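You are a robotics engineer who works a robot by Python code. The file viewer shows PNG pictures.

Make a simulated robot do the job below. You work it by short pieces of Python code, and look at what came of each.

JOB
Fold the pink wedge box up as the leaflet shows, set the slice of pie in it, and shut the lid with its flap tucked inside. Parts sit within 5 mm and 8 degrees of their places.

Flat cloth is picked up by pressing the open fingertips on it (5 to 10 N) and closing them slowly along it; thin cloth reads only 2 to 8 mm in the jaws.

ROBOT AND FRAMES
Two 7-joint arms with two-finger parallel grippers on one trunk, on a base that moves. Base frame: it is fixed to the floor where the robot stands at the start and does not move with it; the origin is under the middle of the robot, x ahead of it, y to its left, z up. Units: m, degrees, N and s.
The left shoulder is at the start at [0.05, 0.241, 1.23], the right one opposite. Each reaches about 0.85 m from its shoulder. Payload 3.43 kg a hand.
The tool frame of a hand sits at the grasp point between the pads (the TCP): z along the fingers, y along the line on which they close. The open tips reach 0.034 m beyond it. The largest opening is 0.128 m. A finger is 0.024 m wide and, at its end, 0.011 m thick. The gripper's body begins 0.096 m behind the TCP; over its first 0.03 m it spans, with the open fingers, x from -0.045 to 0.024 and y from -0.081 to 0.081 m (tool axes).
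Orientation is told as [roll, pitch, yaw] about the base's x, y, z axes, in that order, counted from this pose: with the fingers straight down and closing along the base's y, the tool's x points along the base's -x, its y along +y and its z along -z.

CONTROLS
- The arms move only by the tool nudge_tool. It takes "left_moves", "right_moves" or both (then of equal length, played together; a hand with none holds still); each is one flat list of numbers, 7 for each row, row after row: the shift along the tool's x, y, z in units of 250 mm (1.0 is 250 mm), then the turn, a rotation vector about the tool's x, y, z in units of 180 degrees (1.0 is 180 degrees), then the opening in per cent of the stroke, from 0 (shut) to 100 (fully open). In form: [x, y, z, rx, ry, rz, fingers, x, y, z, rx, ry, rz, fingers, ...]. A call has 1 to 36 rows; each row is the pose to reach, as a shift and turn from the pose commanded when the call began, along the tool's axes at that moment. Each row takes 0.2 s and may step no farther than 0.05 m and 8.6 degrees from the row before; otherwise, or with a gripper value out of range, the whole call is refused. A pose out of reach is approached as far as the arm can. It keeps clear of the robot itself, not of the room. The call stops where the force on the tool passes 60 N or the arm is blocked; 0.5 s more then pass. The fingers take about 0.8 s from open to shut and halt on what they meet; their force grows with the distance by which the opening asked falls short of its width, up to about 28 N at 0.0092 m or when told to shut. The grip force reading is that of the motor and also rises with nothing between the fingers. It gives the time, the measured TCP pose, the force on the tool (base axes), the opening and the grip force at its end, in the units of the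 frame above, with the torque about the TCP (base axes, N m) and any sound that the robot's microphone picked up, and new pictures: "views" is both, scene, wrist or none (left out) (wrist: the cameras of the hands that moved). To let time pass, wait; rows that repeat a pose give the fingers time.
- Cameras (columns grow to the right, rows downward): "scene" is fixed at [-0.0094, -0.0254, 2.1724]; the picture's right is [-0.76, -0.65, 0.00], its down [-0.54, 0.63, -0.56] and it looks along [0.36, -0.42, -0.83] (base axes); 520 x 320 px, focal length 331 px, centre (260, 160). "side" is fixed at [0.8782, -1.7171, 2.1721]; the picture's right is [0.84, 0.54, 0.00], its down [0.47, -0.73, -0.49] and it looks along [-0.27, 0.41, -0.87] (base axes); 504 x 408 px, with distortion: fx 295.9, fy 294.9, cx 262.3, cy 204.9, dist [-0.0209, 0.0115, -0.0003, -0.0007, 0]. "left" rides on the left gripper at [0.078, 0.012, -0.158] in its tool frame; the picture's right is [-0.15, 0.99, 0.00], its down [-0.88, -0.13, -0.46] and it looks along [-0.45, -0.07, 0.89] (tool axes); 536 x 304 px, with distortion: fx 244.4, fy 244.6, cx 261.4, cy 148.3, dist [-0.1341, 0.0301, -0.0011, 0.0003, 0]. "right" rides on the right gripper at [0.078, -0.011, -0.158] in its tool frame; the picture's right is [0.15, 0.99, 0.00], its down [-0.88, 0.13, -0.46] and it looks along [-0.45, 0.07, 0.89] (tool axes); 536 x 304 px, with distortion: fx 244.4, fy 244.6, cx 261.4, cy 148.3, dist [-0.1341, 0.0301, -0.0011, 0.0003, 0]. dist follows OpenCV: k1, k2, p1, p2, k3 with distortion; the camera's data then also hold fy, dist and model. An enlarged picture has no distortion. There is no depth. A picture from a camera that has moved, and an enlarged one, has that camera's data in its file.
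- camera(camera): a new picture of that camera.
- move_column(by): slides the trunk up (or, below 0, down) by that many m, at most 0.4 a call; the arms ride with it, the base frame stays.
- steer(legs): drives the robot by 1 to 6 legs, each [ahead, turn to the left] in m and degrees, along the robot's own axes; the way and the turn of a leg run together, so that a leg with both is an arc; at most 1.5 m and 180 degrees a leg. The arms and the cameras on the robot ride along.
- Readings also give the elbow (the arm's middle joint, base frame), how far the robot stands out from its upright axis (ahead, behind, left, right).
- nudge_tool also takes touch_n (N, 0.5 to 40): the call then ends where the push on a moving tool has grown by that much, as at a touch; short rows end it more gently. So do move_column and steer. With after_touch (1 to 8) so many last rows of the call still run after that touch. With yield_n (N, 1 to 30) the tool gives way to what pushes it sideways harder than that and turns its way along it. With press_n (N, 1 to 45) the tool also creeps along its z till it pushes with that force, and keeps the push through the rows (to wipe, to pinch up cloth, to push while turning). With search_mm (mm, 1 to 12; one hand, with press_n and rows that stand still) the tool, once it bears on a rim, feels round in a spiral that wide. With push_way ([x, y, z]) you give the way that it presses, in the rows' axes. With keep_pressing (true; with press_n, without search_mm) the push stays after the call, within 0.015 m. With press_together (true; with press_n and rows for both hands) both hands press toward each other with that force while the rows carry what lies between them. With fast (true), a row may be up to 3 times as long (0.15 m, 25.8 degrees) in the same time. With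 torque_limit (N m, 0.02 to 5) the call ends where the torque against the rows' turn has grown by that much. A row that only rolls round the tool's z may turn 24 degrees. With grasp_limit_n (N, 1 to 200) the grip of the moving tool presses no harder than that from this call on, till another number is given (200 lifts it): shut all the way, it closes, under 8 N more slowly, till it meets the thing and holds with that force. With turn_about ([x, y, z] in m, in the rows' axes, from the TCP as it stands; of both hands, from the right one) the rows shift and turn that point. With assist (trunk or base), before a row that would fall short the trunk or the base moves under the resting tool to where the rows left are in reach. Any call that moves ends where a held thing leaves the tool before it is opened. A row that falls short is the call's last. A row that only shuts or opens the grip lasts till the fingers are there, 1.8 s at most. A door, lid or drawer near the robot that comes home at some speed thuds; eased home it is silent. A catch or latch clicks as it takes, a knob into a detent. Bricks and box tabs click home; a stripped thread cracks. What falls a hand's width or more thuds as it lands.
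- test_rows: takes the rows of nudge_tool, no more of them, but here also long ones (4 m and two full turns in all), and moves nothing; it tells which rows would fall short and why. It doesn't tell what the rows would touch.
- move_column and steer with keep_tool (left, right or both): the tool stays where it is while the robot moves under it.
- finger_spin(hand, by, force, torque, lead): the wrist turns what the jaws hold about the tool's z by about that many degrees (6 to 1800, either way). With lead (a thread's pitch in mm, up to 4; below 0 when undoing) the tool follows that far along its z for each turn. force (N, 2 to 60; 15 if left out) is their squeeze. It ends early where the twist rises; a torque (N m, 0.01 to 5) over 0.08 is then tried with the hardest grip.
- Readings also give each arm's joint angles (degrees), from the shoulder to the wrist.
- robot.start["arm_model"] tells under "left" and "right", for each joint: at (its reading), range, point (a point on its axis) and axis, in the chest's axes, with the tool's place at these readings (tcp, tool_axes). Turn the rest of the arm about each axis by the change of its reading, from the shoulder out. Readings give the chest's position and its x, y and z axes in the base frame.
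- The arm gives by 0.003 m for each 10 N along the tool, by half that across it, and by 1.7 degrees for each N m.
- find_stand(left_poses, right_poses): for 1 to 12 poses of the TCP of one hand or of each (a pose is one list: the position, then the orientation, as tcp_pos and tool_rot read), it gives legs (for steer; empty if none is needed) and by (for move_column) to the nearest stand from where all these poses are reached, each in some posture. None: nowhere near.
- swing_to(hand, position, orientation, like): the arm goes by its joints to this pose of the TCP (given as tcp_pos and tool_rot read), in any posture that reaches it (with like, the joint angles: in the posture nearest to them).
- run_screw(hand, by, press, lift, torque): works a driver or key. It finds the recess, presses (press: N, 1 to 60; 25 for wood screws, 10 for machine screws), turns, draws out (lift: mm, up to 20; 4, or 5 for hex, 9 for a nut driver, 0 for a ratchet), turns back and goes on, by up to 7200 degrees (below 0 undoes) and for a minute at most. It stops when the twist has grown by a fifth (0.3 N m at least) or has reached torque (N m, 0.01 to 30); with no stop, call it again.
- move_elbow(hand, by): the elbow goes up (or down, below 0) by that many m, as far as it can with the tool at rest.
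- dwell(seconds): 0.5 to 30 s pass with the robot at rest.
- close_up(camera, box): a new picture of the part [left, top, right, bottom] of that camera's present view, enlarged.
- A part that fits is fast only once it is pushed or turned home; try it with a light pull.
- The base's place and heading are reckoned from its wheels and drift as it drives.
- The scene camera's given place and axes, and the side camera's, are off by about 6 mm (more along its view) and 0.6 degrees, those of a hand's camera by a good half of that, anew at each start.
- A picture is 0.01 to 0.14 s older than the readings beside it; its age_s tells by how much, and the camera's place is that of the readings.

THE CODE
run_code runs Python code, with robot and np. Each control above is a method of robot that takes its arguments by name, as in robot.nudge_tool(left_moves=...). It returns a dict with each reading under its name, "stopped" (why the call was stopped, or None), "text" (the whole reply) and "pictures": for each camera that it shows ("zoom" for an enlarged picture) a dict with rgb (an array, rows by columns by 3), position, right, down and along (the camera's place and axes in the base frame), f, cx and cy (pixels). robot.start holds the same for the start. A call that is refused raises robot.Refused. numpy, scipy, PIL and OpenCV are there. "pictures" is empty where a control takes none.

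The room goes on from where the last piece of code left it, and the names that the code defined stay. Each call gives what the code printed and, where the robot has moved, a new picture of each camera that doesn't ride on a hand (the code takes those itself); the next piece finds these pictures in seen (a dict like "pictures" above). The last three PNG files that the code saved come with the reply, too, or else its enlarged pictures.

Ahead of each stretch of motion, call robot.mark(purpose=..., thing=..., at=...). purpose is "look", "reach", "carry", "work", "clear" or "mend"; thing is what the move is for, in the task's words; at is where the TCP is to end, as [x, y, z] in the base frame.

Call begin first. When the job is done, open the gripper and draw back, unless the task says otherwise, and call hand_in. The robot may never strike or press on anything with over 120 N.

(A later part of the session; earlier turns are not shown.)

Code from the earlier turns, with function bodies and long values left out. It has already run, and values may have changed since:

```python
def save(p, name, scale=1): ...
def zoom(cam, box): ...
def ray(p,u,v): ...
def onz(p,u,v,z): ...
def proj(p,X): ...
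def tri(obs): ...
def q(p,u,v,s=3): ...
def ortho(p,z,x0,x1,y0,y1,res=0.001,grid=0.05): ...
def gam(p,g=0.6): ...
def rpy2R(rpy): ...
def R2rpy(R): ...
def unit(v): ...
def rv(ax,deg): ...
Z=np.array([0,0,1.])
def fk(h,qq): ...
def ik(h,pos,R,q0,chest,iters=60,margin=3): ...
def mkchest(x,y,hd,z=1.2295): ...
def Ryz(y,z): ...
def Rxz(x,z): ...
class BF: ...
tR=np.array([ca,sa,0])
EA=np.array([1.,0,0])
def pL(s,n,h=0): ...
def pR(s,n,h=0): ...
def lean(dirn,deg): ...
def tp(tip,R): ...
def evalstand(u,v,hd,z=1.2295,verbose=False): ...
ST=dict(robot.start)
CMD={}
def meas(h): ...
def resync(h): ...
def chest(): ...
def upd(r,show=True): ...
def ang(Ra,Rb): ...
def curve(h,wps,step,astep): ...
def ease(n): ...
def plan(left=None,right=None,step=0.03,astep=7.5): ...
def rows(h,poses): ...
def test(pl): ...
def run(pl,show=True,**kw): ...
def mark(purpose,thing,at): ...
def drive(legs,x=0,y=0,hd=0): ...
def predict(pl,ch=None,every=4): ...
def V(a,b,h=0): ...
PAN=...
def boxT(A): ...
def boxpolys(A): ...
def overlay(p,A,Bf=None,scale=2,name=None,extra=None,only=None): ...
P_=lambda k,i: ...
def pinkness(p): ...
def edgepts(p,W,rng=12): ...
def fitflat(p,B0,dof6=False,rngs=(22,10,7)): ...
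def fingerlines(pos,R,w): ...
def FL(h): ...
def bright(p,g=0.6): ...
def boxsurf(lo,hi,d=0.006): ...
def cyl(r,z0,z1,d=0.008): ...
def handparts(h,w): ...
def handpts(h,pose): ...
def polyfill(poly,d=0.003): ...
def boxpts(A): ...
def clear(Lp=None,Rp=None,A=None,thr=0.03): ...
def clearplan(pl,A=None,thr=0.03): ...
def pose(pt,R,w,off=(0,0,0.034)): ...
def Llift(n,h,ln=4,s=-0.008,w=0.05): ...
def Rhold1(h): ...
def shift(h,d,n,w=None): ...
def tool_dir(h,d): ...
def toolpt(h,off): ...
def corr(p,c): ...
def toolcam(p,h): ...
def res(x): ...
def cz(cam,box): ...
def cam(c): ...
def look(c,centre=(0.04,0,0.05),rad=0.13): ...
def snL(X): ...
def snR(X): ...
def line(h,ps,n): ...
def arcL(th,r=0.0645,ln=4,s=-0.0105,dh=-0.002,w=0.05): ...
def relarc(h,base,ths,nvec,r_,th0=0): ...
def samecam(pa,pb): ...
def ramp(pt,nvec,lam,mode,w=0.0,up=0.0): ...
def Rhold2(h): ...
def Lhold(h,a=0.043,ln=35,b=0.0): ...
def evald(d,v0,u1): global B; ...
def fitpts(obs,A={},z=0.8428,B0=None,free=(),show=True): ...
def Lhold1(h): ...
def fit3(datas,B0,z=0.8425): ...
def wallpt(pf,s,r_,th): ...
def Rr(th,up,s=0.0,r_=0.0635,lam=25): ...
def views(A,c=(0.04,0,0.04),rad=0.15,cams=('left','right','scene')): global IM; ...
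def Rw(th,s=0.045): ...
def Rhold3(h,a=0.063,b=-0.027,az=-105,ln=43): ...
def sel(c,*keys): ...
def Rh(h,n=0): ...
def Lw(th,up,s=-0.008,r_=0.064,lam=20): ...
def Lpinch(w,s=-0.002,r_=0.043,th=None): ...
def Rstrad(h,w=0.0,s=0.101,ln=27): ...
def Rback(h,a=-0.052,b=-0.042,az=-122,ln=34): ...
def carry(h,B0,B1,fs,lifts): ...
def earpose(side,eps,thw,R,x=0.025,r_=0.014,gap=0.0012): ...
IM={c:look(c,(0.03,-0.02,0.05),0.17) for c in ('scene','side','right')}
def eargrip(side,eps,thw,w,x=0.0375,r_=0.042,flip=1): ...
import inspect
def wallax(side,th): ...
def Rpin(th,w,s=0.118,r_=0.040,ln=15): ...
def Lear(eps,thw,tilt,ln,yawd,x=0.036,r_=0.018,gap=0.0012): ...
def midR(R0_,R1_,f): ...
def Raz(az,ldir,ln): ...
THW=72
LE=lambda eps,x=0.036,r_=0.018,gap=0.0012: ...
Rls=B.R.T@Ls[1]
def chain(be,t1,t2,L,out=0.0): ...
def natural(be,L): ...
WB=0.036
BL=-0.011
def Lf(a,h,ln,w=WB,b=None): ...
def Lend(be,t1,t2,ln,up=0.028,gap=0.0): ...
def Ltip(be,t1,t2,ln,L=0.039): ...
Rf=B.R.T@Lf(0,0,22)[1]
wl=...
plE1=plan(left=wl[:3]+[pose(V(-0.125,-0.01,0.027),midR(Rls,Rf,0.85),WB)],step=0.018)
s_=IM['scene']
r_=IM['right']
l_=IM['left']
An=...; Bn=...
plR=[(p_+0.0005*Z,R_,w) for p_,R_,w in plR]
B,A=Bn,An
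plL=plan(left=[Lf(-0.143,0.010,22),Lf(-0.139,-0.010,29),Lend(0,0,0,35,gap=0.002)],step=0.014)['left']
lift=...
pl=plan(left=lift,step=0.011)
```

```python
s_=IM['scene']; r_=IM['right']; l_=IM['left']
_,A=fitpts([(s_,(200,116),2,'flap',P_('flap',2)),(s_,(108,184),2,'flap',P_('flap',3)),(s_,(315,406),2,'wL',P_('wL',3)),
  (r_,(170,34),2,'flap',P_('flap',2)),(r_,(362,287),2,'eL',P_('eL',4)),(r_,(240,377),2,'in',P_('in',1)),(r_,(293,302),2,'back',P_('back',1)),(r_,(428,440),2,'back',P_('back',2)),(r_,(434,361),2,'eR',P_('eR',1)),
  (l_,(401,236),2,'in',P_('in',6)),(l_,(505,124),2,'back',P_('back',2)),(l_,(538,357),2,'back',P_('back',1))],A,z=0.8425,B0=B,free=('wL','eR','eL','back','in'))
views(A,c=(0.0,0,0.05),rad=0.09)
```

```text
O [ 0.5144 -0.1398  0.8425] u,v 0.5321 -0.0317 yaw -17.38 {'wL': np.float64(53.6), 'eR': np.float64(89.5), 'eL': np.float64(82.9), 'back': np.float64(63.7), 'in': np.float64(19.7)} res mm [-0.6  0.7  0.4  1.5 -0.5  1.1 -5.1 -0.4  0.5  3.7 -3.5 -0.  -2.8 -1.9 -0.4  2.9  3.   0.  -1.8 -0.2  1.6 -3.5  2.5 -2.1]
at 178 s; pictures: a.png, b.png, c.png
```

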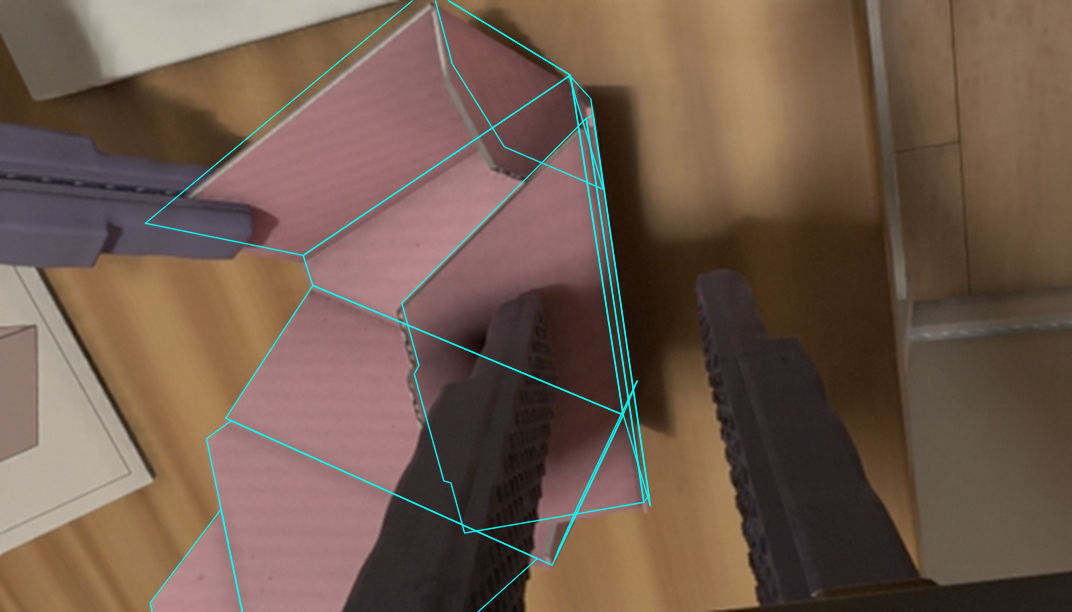

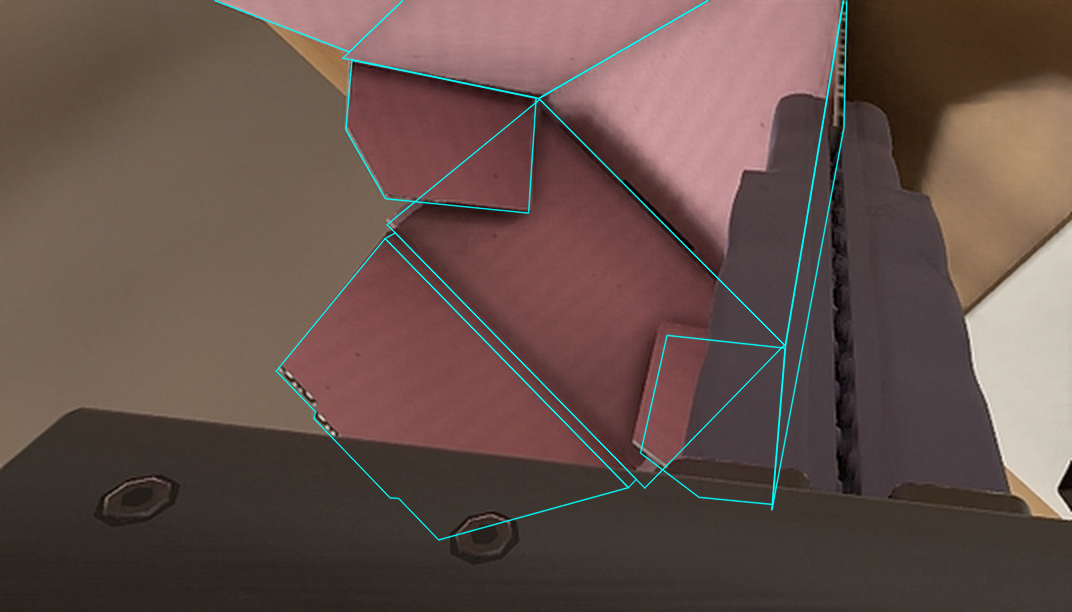

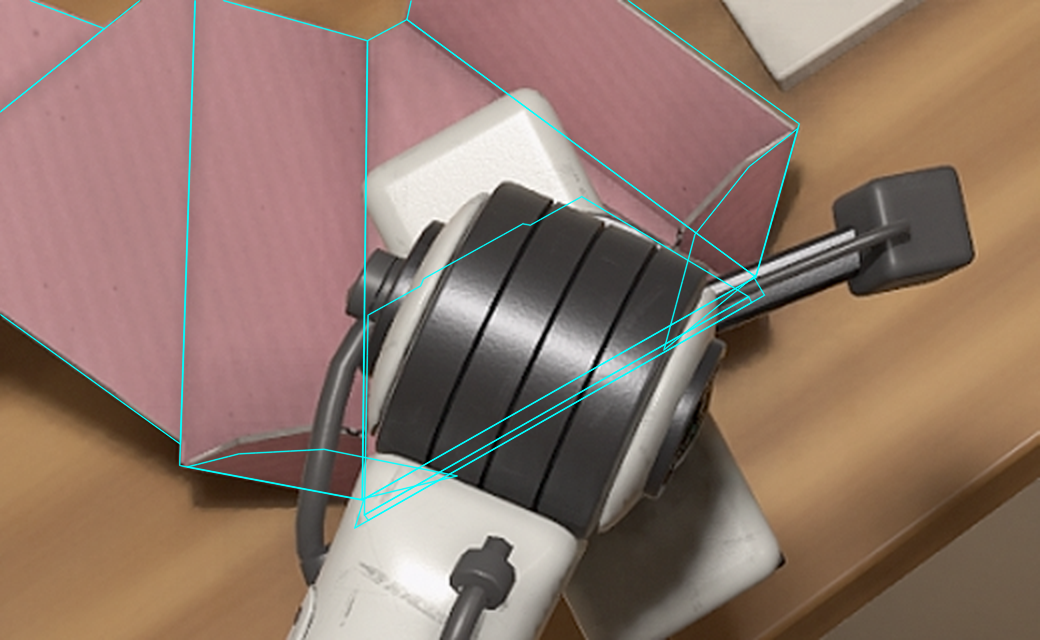

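```python
lift=[Ltip(75,30,27,16,0.035),Ltip(85,35,31,12,0.035),Ltip(89,45,41,6,0.035)]
for ps in lift: print(np.round(1000*B.inv(ps[0]+ps[1]@V(0,-WB/2-0.0095,0.034))))
pl=plan(left=lift,step=0.009); print(len(pl['left']))
clearplan(pl,dict(A,back=89,top=45,**{'in':41}),0.02)
mark('work','back wall of the box',lift[-1][0])
run(pl)
A.update(back=89,top=45,**{'in':41},eL=108,eR=110)
views(A,c=(0.02,0,0.05),rad=0.11)
```

```text
[  6. -11.  95.]
[ 26. -11.  88.]
[ 36. -11.  74.]
9
{'Rf+-wR': (0, 0), 'Rf--wR': (0, 0), 'Lf--in': (1, 8), 'Lf+-back': (8, 8), 'Lf+-top': (8, 8), 'Lf+-in': (11, 8)}
>> left joints allow a turn about the tool's z of: [300.0, -50.0]
>> stops so far: 1
l tip(box mm) [ 11.2 -12.2  70.3] err [ 2.  -1.7 -0.7] F(box) [-0.9 -0.8  0.1] M [-0.03 -0.02 -0.02] w 0.0366 0.1 q [ 71.   4. -75.  87.  66. -97. 130.] elb [0.32 0.1  1.13]
r tip(box mm) [117.7 -33.5  36. ] err [1.1 0.1 1.6] F(box) [ 1.7 -1.   3. ] M [ 0.07  0.07 -0.03] w 0.0007 27.4 q [  60.   37.  -62.   71.   98.  -82. -144.] elb [ 0.49 -0.54  1.1 ]
t 180.3 elbow-wall 0.11 chest z 1.2274 stopped None
at 180 s; pictures: scene, side, a.png, b.png, c.png
```

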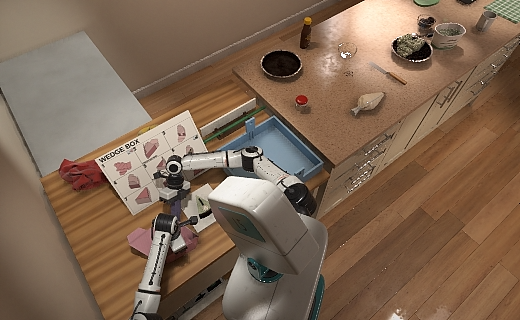

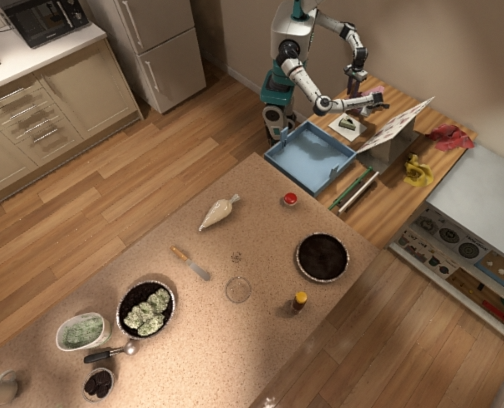

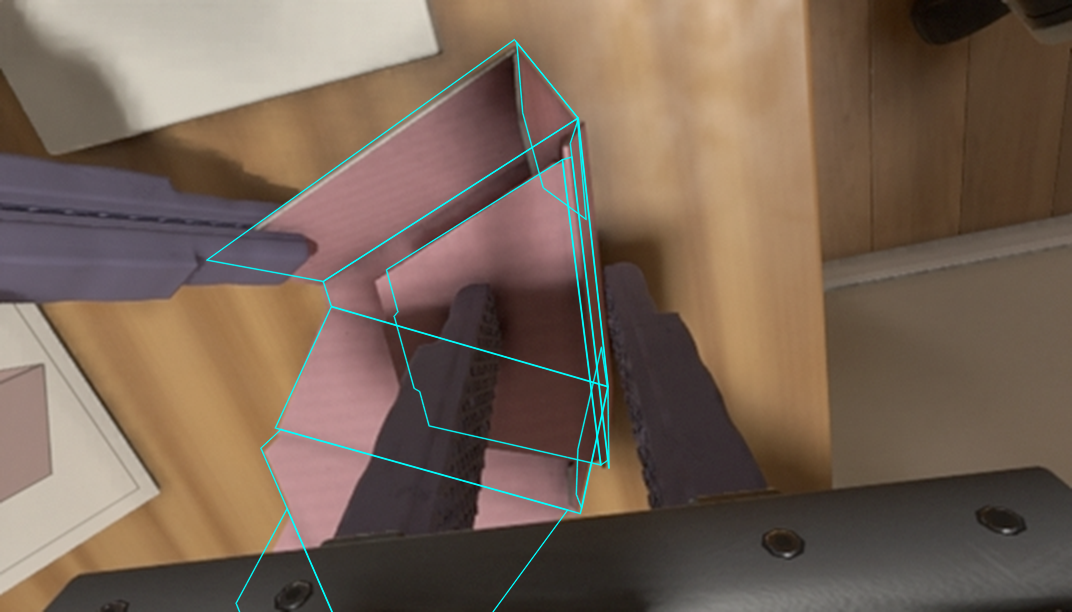

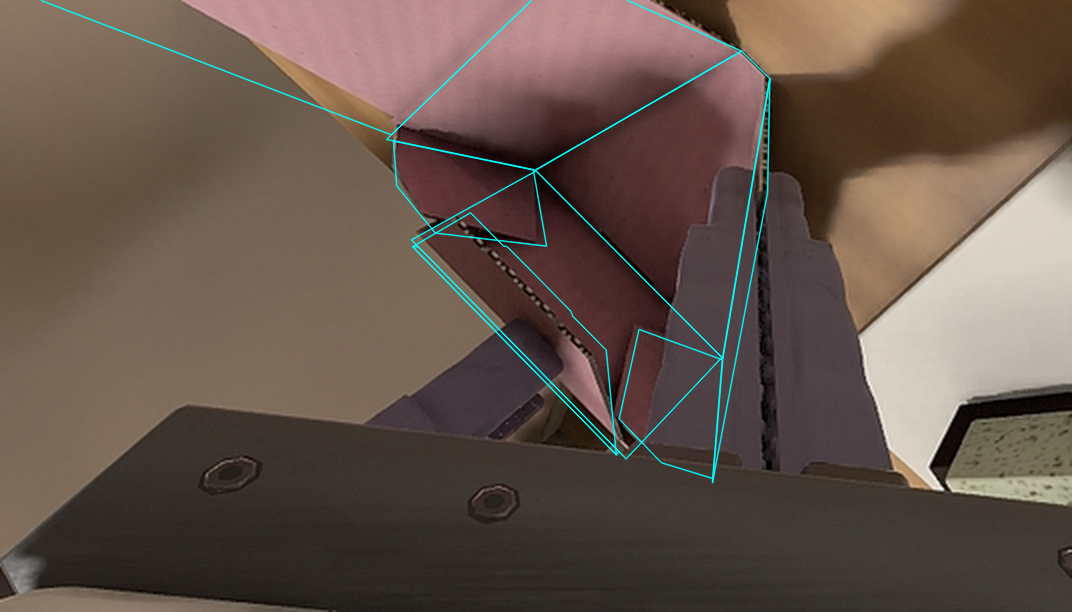

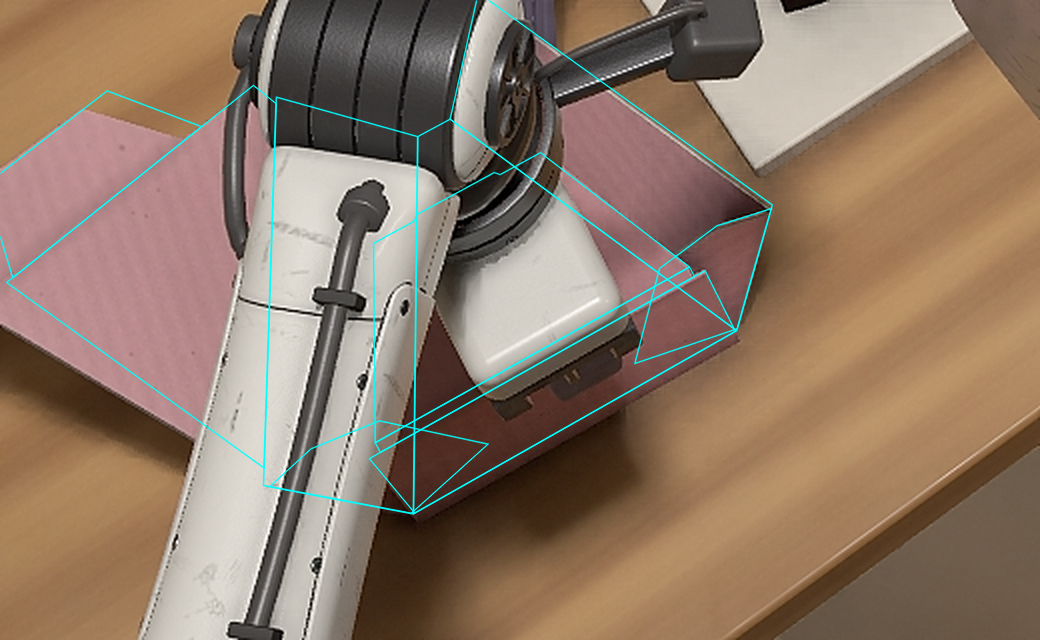

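```python
s_=IM['scene']; r_=IM['right']; l_=IM['left']
_,A=fitpts([(s_,(86,110),2,'flap',P_('flap',2)),(r_,(398,126),2,'eL',P_('eL',1)),
  (r_,(535,243),2,'eL',P_('eL',4)),(r_,(463,220),2,'in',P_('in',1)),(r_,(594,356),2,'in',P_('in',6)),(r_,(636,327),2,'eR',P_('eR',1)),
  (l_,(376,281),2,'in',P_('in',6)),(l_,(564,147),2,'back',P_('back',2)),(s_,(704,270),2,'back',P_('back',2))],A,z=0.8425,B0=B,free=('wL','eR','eL','back','in'))
p=look('right',(0.008,0.06,0.06),0.028); save(bright(p,0.55),'a.png',2); ZA=p
p=look('left',(0.008,-0.06,0.06),0.022); save(bright(p,0.55),'b.png',2); ZB=p
p=look('scene',(0.008,-0.06,0.05),0.04); save(bright(p,0.55),'c.png',2); ZC=p
T=boxT(A)
for k in ('eL','eR'): print(k,np.round(1000*(np.array(PAN[k][3])@T[k][0].T+T[k][1]),1))
```

```text
O [ 0.5144 -0.1398  0.8425] u,v 0.5321 -0.0317 yaw -17.38 {'wL': np.float64(47.4), 'eR': np.float64(110.2), 'eL': np.float64(107.1), 'back': np.float64(90.4), 'in': np.float64(35.1)} res mm [-1.6 -1.9 -1.6 -0.4  0.7  0.7 -2.4 -1.3  1.   0.7  1.3  0.8  0.9 -2.9  0.2 -1.5 -0.6 -1.5]
eL [[  0.3  63.1   0.7]
 [ 16.6 100.8  45.4]
 [ 16.4  84.   59.7]
 [ 12.7  60.8  62.9]
 [ -0.2  31.5  27.6]]
eR [[  0.2 -63.    0.9]
 [  0.1 -26.6  20.9]
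 [  9.9 -48.9  61.9]
 [ 12.6 -72.4  63.5]
 [ 12.7 -91.6  52.9]]
at 180 s; pictures: a.png, b.png, c.png
```

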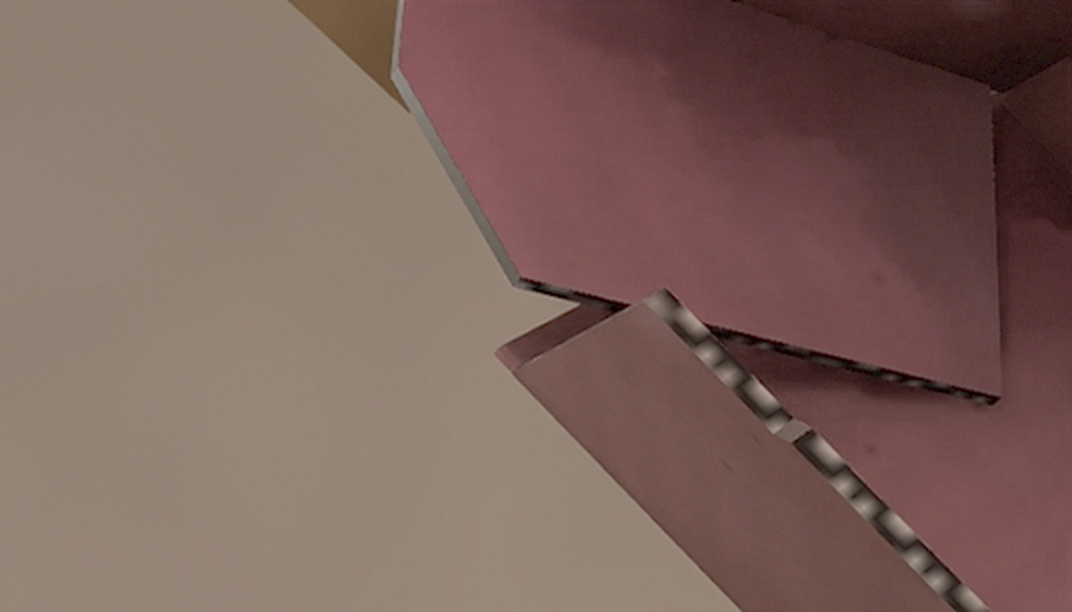

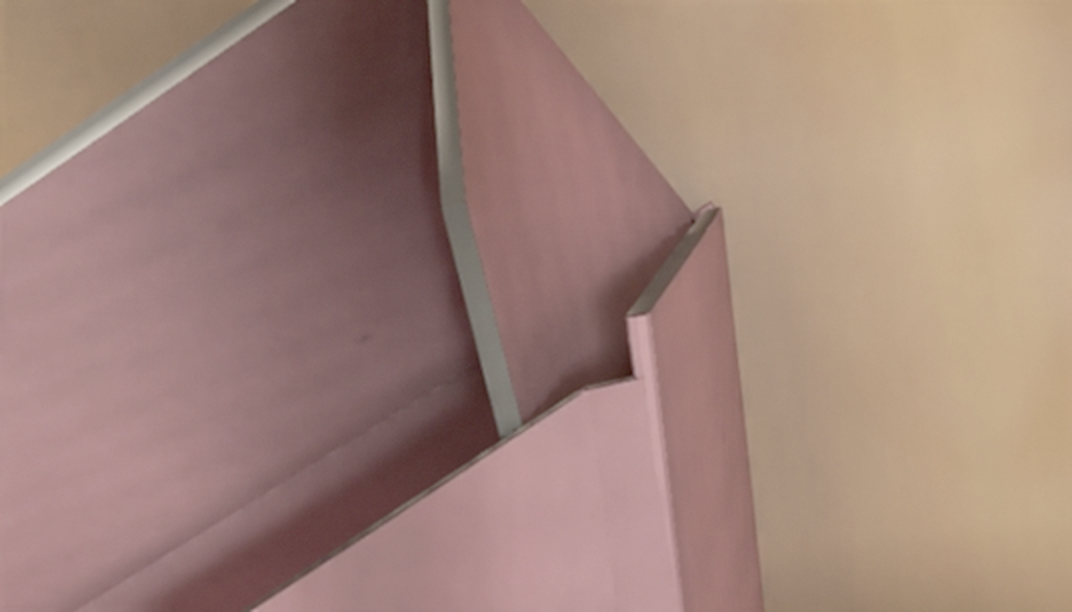

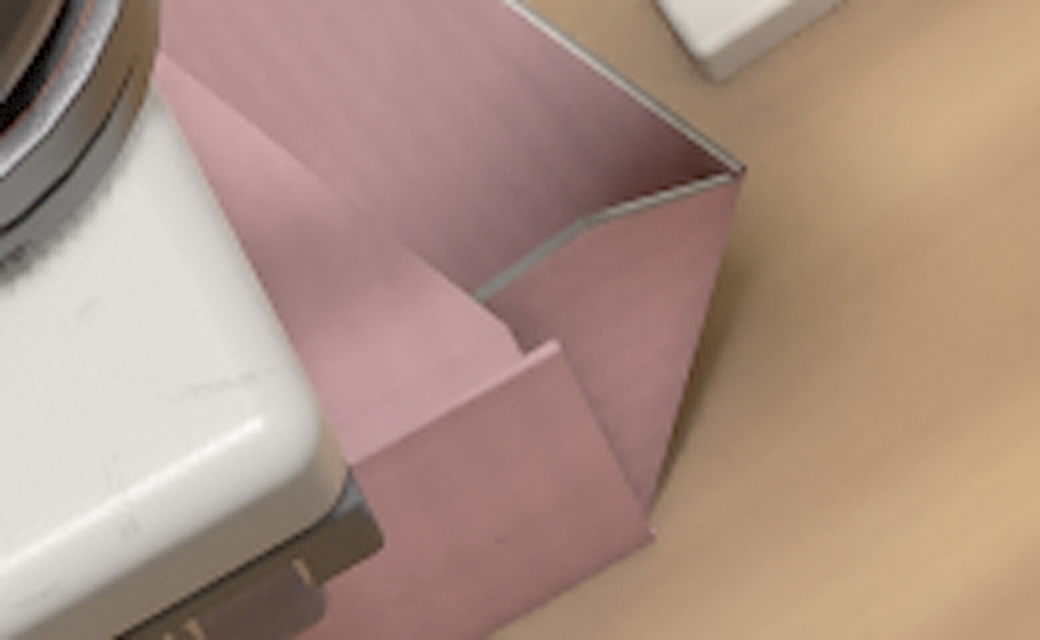

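```python
X1=tri(q(ZB,583,389,2),q(ZC,510,326,2)); X2=tri(q(ZB,636,378,2),q(ZC,524,356,2)); X3=tri(q(ZB,640,315,2),q(ZC,555,344,2))
print(X1,X2,X3)
def Rnose(a,b,h,w,ln,roll=0,yaw=0):
    "a,h: rear edge of the tips"
    z=rv(EA,roll)@lean(EA,ln); R=rv(Z,yaw)@Rxz(EA,z)
    return pose(V(a,b,h),R,w,(-0.012,0,0.034))
for ln in (13,20,25,30,35):
  for roll in (0,10):
    ps=Rnose(0.122,0.004,0.034,0.118,ln,roll); qq,e,P=ik('right',ps[0],ps[1],ST['right_joint angles'],chest())
    ps2=Rnose(0.155,0.0,0.034,0.118,ln,roll); q2,e2,P=ik('right',ps2[0],ps2[1],ST['right_joint angles'],chest())
    print(ln,roll,np.round(qq),'%.4f'%e,np.round(q2),'%.4f'%e2,{k:v for k,v in clear(CMD['left'],ps,A,0.03).items() if 'R' in k.replace('eR','').replace('wR','')})
```

```text
Traceback (most recent call last):
  File "code96", line 1, in <module>
    X1=tri(q(ZB,583,389,2),q(ZC,510,326,2)); X2=tri(q(ZB,636,378,2),q(ZC,524,356,2)); X3=tri(q(ZB,640,315,2),q(ZC,555,344,2))
TypeError: tri() takes 1 positional argument but 2 were given
at 180 s; pictures: none, as the robot has not moved
```

```python
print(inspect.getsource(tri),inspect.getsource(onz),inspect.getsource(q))
X1=tri([q(ZB,583,389,2),q(ZC,510,326,2)]); X2=tri([q(ZB,636,378,2),q(ZC,524,356,2)]); X3=tri([q(ZB,640,315,2),q(ZC,555,344,2)])
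print(X1,X2,X3)
def Rnose(a,b,h,w,ln,roll=0,yaw=0):
    "a,h: rear edge of the tips"
    z=rv(EA,roll)@lean(EA,ln); R=rv(Z,yaw)@Rxz(EA,z)
    return pose(V(a,b,h),R,w,(-0.012,0,0.034))
for ln in (13,20,25,30,35):
  for roll in (0,10):
    ps=Rnose(0.122,0.004,0.034,0.118,ln,roll); qq,e,P=ik('right',ps[0],ps[1],ST['right_joint angles'],chest())
    ps2=Rnose(0.155,0.0,0.034,0.118,ln,roll); q2,e2,P=ik('right',ps2[0],ps2[1],ST['right_joint angles'],chest())
    print(ln,roll,np.round(qq),'%.4f'%e,np.round(q2),'%.4f'%e2,{k:v for k,v in clear(CMD['left'],ps,A,0.03).items() if 'R' in k.replace('eR','').replace('wR','')})
```

```text
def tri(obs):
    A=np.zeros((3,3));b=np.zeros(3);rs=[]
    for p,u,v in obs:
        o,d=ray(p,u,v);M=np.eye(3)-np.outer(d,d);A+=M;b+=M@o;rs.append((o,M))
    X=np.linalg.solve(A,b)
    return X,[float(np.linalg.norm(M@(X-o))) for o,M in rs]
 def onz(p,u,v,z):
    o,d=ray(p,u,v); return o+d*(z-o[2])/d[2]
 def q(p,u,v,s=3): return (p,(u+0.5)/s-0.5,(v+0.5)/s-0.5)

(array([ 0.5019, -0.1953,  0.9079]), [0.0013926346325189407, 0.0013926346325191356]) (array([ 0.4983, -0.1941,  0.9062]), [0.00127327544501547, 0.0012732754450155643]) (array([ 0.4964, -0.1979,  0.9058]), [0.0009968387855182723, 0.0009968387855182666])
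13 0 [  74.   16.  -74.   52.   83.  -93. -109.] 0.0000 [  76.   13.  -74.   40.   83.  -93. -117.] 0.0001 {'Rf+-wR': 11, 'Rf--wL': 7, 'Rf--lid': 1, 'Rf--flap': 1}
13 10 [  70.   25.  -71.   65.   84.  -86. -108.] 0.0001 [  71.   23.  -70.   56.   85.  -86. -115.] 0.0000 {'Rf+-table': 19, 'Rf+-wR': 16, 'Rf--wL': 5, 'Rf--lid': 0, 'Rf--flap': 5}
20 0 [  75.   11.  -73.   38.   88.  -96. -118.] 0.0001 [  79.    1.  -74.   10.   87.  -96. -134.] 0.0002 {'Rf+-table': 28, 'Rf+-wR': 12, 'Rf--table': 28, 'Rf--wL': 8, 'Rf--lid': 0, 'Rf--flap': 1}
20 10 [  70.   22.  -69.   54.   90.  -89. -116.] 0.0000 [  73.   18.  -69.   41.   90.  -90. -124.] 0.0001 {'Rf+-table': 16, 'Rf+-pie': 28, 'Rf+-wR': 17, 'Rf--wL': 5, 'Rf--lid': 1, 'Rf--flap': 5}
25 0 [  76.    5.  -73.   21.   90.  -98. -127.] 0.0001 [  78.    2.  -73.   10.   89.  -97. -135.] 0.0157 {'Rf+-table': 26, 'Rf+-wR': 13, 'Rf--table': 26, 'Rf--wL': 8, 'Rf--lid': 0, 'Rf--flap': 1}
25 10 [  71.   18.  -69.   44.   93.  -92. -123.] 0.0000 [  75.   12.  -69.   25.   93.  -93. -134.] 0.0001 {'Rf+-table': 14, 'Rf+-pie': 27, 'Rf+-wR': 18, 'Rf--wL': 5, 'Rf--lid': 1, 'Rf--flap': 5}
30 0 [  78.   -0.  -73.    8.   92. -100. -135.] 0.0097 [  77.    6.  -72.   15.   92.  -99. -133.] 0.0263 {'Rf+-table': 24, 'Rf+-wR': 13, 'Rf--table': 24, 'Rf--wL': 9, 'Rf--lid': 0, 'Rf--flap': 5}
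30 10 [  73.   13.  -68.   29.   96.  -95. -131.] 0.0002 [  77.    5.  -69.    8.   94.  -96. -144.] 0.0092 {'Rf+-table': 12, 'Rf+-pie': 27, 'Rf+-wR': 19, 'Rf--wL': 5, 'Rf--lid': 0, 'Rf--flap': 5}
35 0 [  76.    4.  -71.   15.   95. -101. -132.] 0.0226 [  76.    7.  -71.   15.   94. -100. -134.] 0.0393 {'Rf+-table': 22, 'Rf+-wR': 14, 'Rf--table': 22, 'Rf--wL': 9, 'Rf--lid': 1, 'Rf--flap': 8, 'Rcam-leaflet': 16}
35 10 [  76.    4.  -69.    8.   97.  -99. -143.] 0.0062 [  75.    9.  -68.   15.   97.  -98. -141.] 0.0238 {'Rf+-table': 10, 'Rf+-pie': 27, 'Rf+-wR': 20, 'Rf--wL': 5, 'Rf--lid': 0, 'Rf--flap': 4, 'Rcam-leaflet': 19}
at 180 s; pictures: none, as the robot has not moved
```

```python
def Lc(a,h,ln,w=WB,b=None): return pose(V(a,BL if b is None else b,h),Ryz(-EA,lean(-EA,ln)),w)
p0,R0,_=CMD['right']
tRw=B.d(tR); N0=Rnose(0.1325,0.006,0.018,0.12,15)
N1=Rnose(0.151,0.004,0.019,0.12,13)
wr=[(p0+0.02*tRw+0.001*Z,R0,0.018),(p0+0.042*tRw+0.001*Z,midR(R0,N1[1],0.08),0.02),Rnose(0.153,-0.008,0.026,0.08,14,14,9),N1,N0]
sv=CMD['right']; CMD['right']=(p0,R0,0.018); plR=plan(right=wr,step=0.014,astep=5)['right']; CMD['right']=sv
plL=plan(left=[Lc(0.0075,0.0652,4)],step=0.002)['left']; print(len(plL),len(plR),B.inv(CMD['left'][0]+0.034*CMD['left'][1][:,2]))
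for i,ps in enumerate(plR): print(i,np.round(1000*B.inv(ps[0]+0.034*ps[1][:,2])),round(ps[2],3),{k:v for k,v in clear(plL[-1],ps,A,0.014).items() if k[0]=='R' or '-R' in k})
predict({'right':plR}); test({'right':plR})
```

```text
5 14 [ 0.009  -0.011   0.0709]
0 [121. -32.  35.] 0.018 {'Rf+-wR': 8, 'Rf--wR': 9}
1 [130. -28.  35.] 0.018 {'Rf+-wR': 8, 'Rf--wR': 10}
2 [143. -23.  35.] 0.018 {'Rf+-wR': 8, 'Rf--wR': 10}
3 [155. -18.  35.] 0.02 {'Rf+-wR': 12, 'Rf--wR': 13}
4 [159. -16.  33.] 0.027 {}
5 [162. -13.  30.] 0.042 {}
6 [163.  -9.  27.] 0.061 {'Rf+-table': 13, 'Rf--wL': 13}
7 [164.  -6.  24.] 0.078 {'Rf+-table': 10, 'Rf--wL': 2, 'Rf--lid': 10}
8 [164.  -3.  21.] 0.092 {'Rf+-table': 10, 'Rf--wL': 4, 'Rf--lid': 4}
9 [164.  -1.  19.] 0.106 {'Rf+-table': 11, 'Rf--wL': 7, 'Rf--lid': 4}
10 [163.   2.  17.] 0.117 {'Rf+-table': 13, 'Rf--lid': 9}
11 [161.   5.  16.] 0.12 {'Rf--lid': 14}
12 [150.   6.  15.] 0.12 {'Rf--lid': 7, 'Rf--flap': 11}
13 [144.   6.  15.] 0.12 {'Rf+-table': 14, 'Rf--table': 14, 'Rf--lid': 2, 'Rf--flap': 6}
right 3 [  65.   30.  -63.   56.   97.  -85. -148.] [ 0.497 -0.507  1.119] wall 0.664 err 0.0001
right 7 [  70.   25.  -69.   54.   88.  -86. -128.] [ 0.506 -0.474  1.133] wall 0.630 err 0.0000
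right 11 [  75.   11.  -75.   38.   83.  -92. -118.] [ 0.505 -0.4    1.152] wall 0.558 err 0.0002
right 13 [  74.   12.  -74.   41.   84.  -92. -115.] [ 0.505 -0.405  1.147] wall 0.564 err 0.0000
every row is in reach 14 rows
at 180 s; pictures: scene, side
```

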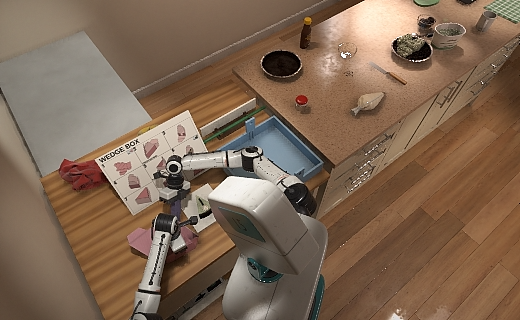

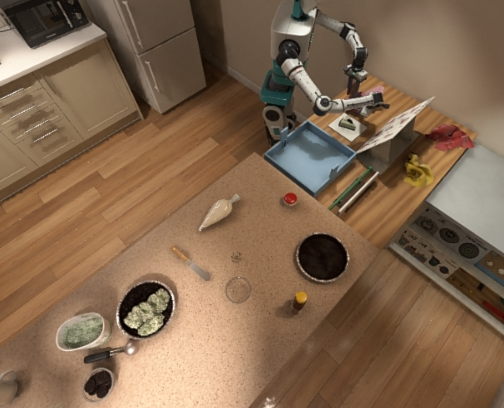

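```python
mark('work','inner panel of the back wall',plL[-1][0])
run({'left':plL})
mark('reach','both side walls at the nose of the box',N0[0])
run({'right':[(p0+0.001*Z,R0,0.018)]})
A.update(top=52,**{'in':47})
views(A,c=(0.05,0.02,0.05),rad=0.13)
```

```text
>> left joints allow a turn about the tool's z of: [300.0, -50.0]
>> stops so far: 1
l tip(box mm) [ -7.6 -21.4  71.2] err [ 1.2 -0.5  1.3] F(box) [-1.4 -0.3  1.2] M [ 0.05 -0.05  0.02] w 0.0366 0.0 q [ 71.   3. -76.  84.  67. -98. 129.] elb [0.33 0.09 1.13]
r tip(box mm) [134.2 -43.2  30.4] err [1.1 0.1 1.6] F(box) [-0.3 -0.3  2.2] M [ 0.09  0.03 -0.07] w 0.0007 28.3 q [  60.   37.  -62.   71.   98.  -82. -144.] elb [ 0.49 -0.54  1.1 ]
t 181.6 elbow-wall 0.115 chest z 1.2274 stopped None
>> right joints allow a turn about the tool's z of: [320.0, -20.0]
>> stops so far: 1
l tip(box mm) [ -7.5 -21.4  71. ] err [ 1.2 -0.5  1.2] F(box) [-0.1  0.6  1.2] M [-0.02 -0.06  0.03] w 0.0366 0.1 q [ 71.   3. -76.  84.  66. -98. 129.] elb [0.33 0.09 1.13]
r tip(box mm) [134.  -43.4  30.1] err [ 0.8 -0.1  0.3] F(box) [ 0.2 -0.   0.5] M [ 0.02 -0.04 -0.02] w 0.0178 0.0 q [  60.   37.  -62.   71.   98.  -82. -144.] elb [ 0.49 -0.54  1.1 ]
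t 182.4 elbow-wall 0.115 chest z 1.2274 stopped None
at 182 s; pictures: scene, side, a.png, b.png, c.png
```

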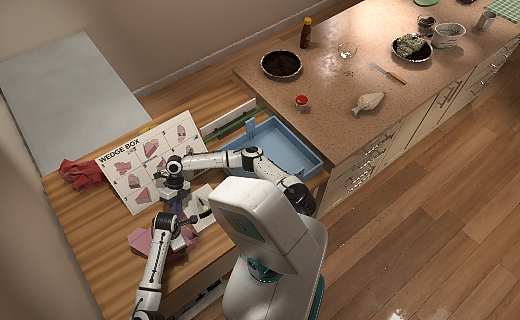

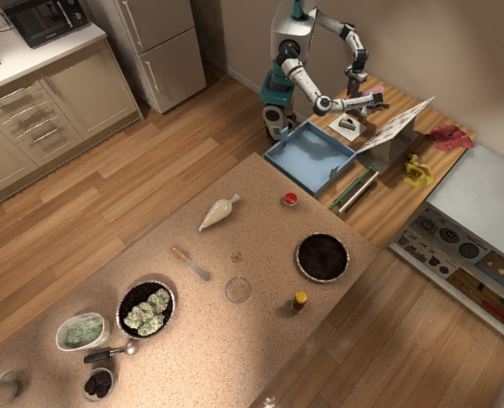

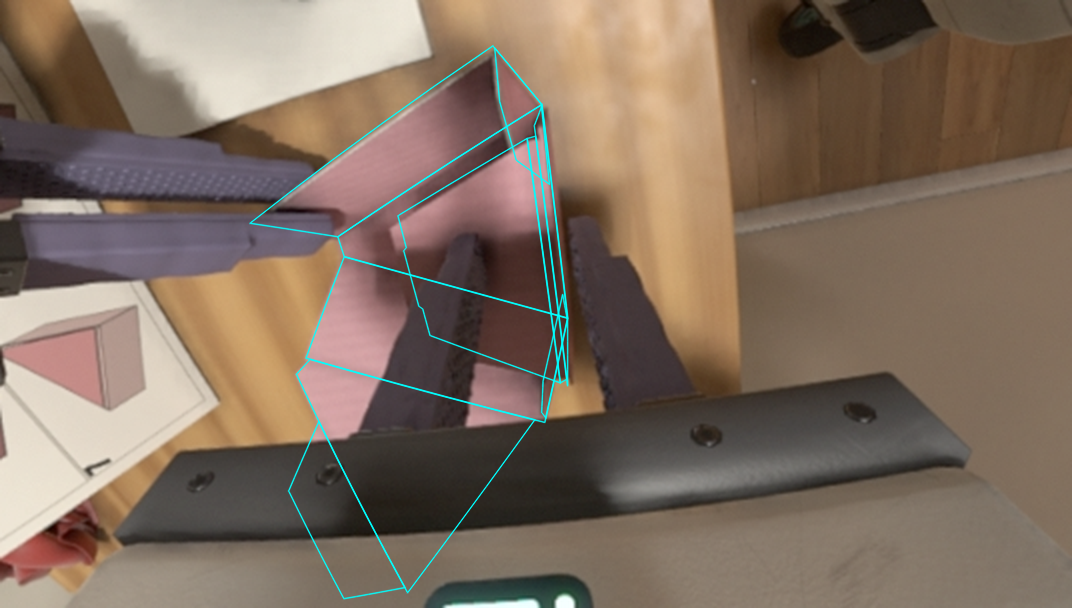

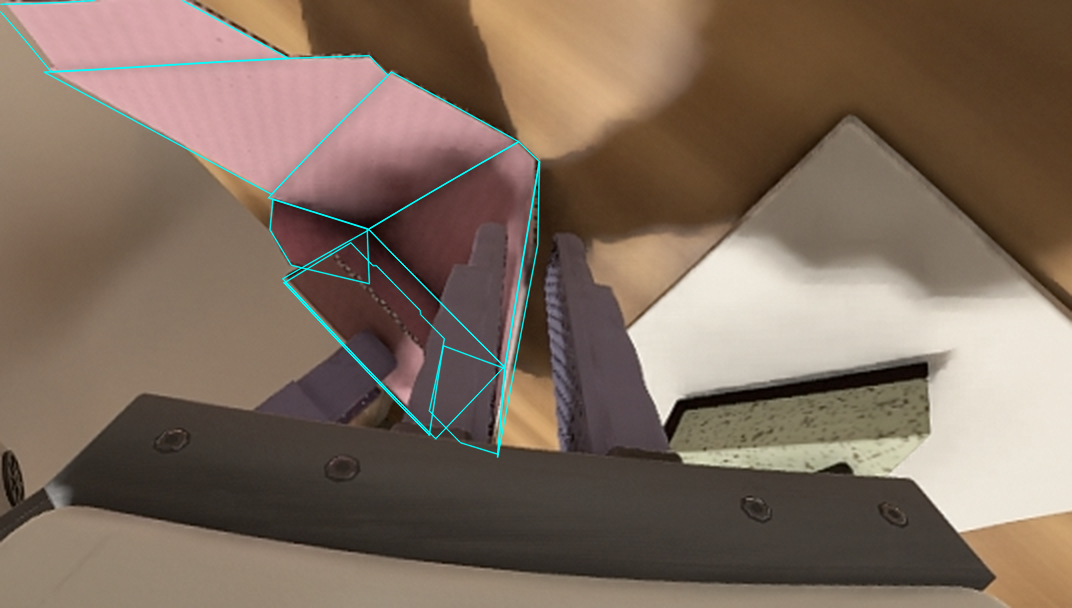

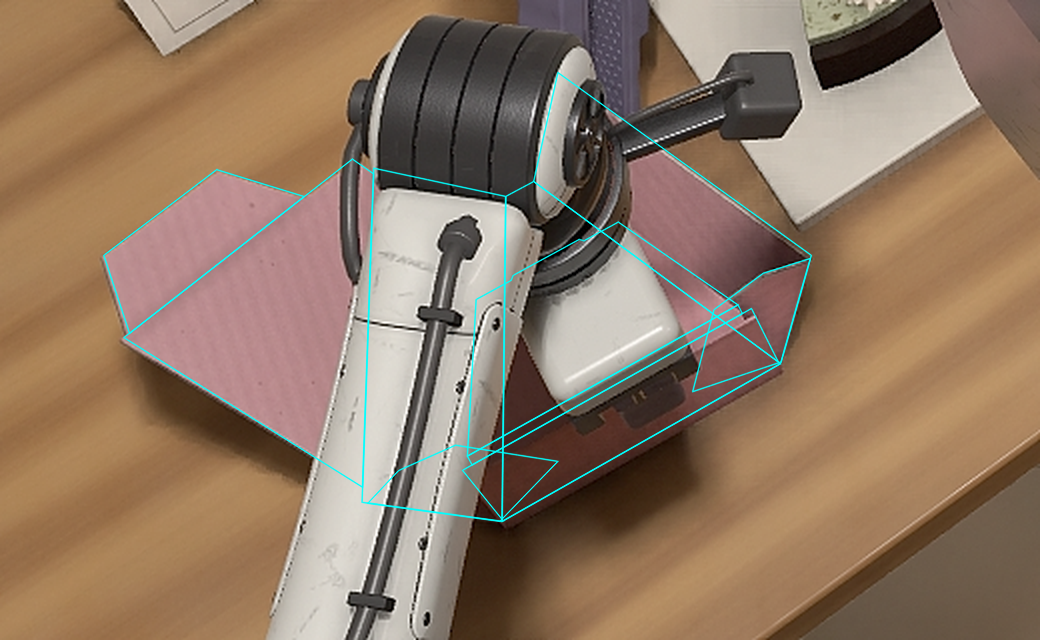

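```python
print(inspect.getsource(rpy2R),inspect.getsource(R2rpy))
Rp0=R0.copy(); R0=np.diag([-1.,1,-1])
for h in ('left','right'):
    p_,R_=meas(h); print(h,np.round(1000*B.inv(p_+0.034*R_[:,2]),1),ang(R_,CMD[h][1]))
import types
used=set()
for k,v in list(globals().items()):
    if isinstance(v,types.FunctionType) and v.__globals__ is globals():
        def names(c): 
            s=set(c.co_names)
            for x in c.co_consts:
                if isinstance(x,types.CodeType): s|=names(x)
            return s
        used|={n for n in names(v.__code__) if n in globals() and not callable(globals()[n]) and not isinstance(globals()[n],types.ModuleType)}
print(sorted(used))
```

```text
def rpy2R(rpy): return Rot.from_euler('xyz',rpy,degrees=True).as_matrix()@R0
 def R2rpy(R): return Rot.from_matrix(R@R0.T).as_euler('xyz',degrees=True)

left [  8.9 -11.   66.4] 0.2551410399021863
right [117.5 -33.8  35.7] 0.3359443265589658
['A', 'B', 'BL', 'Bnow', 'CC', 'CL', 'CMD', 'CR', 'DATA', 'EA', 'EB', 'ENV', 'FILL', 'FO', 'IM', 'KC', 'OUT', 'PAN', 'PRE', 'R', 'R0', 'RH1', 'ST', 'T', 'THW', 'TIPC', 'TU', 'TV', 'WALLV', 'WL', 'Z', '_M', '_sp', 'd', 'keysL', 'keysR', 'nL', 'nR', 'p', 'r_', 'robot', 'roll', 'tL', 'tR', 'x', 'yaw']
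at 182 s; pictures: none, as the robot has not moved
```

```python
N1=Rnose(0.153,0.006,0.019,0.12,13)
wr=[(p0+0.022*tRw+0.001*Z,Rp0,0.018),(p0+0.046*tRw+0.001*Z,midR(Rp0,N1[1],0.08),0.02),Rnose(0.161,-0.008,0.028,0.08,13,14,9),Rnose(0.159,0.002,0.021,0.116,13,3,2),N1]
plR=plan(right=wr,step=0.014,astep=5)['right']
for i,ps in enumerate(plR): print(i,np.round(1000*B.inv(ps[0]+0.034*ps[1][:,2])),round(ps[2],3),{k:v for k,v in clear(CMD['left'],ps,A,0.014).items() if k[0]=='R' or '-R' in k})
predict({'right':plR})
run({'right':plR})
views(A,c=(0.08,0.02,0.05),rad=0.13)
```

```text
0 [121. -32.  35.] 0.018 {'Rf+-wR': 8, 'Rf--wR': 10}
1 [130. -28.  35.] 0.018 {'Rf+-wR': 8, 'Rf--wR': 10}
2 [142. -23.  35.] 0.018 {'Rf+-wR': 8, 'Rf--wR': 10}
3 [156. -18.  35.] 0.019 {'Rf+-wR': 13, 'Rf--wR': 13}
4 [163. -15.  34.] 0.023 {}
5 [167. -12.  32.] 0.036 {}
6 [170. -10.  29.] 0.054 {}
7 [172.  -7.  27.] 0.072 {'Rf+-table': 13, 'Rf--wL': 11}
8 [172.  -5.  24.] 0.086 {'Rf+-table': 12, 'Rf--wL': 10, 'Rf--lid': 11}
9 [172.  -2.  22.] 0.101 {'Rf+-table': 12, 'Rf--wL': 13, 'Rf--lid': 10}
10 [171.   1.  19.] 0.113 {'Rf+-table': 13, 'Rf--lid': 13}
11 [168.   4.  17.] 0.119 {}
12 [165.   6.  16.] 0.12 {}
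right 3 [  65.   30.  -63.   56.   97.  -85. -149.] [ 0.497 -0.506  1.119] wall 0.663 err 0.0001
right 7 [  70.   25.  -69.   54.   88.  -85. -131.] [ 0.506 -0.477  1.135] wall 0.633 err 0.0000
right 11 [  75.   12.  -75.   38.   83.  -91. -120.] [ 0.506 -0.405  1.152] wall 0.563 err 0.0001
right 12 [  75.   11.  -75.   36.   83.  -91. -119.] [ 0.504 -0.396  1.153] wall 0.555 err 0.0000
>> right joints allow a turn about the tool's z of: [290.0, -50.0]
>> stops so far: 1
l tip(box mm) [  9.  -11.   66.3] err [ 1.3 -0.5  1.1] F(box) [-0.   1.5  1.1] M [ 0.01 -0.01  0.  ] w 0.0366 0.1 q [ 71.   4. -76.  84.  67. -97. 129.] elb [0.32 0.09 1.13]
r tip(box mm) [166.6   5.   15.3] err [ 1.5 -1.4 -1. ] F(box) [ 0.2  0.3 -0.3] M [ 0.    0.   -0.02] w 0.121 0.1 q [  75.   11.  -75.   36.   83.  -91. -119.] elb [ 0.5  -0.4   1.15]
t 185.9 elbow-wall 0.112 chest z 1.2277 stopped None
at 186 s; pictures: scene, side, a.png, b.png, c.png
```

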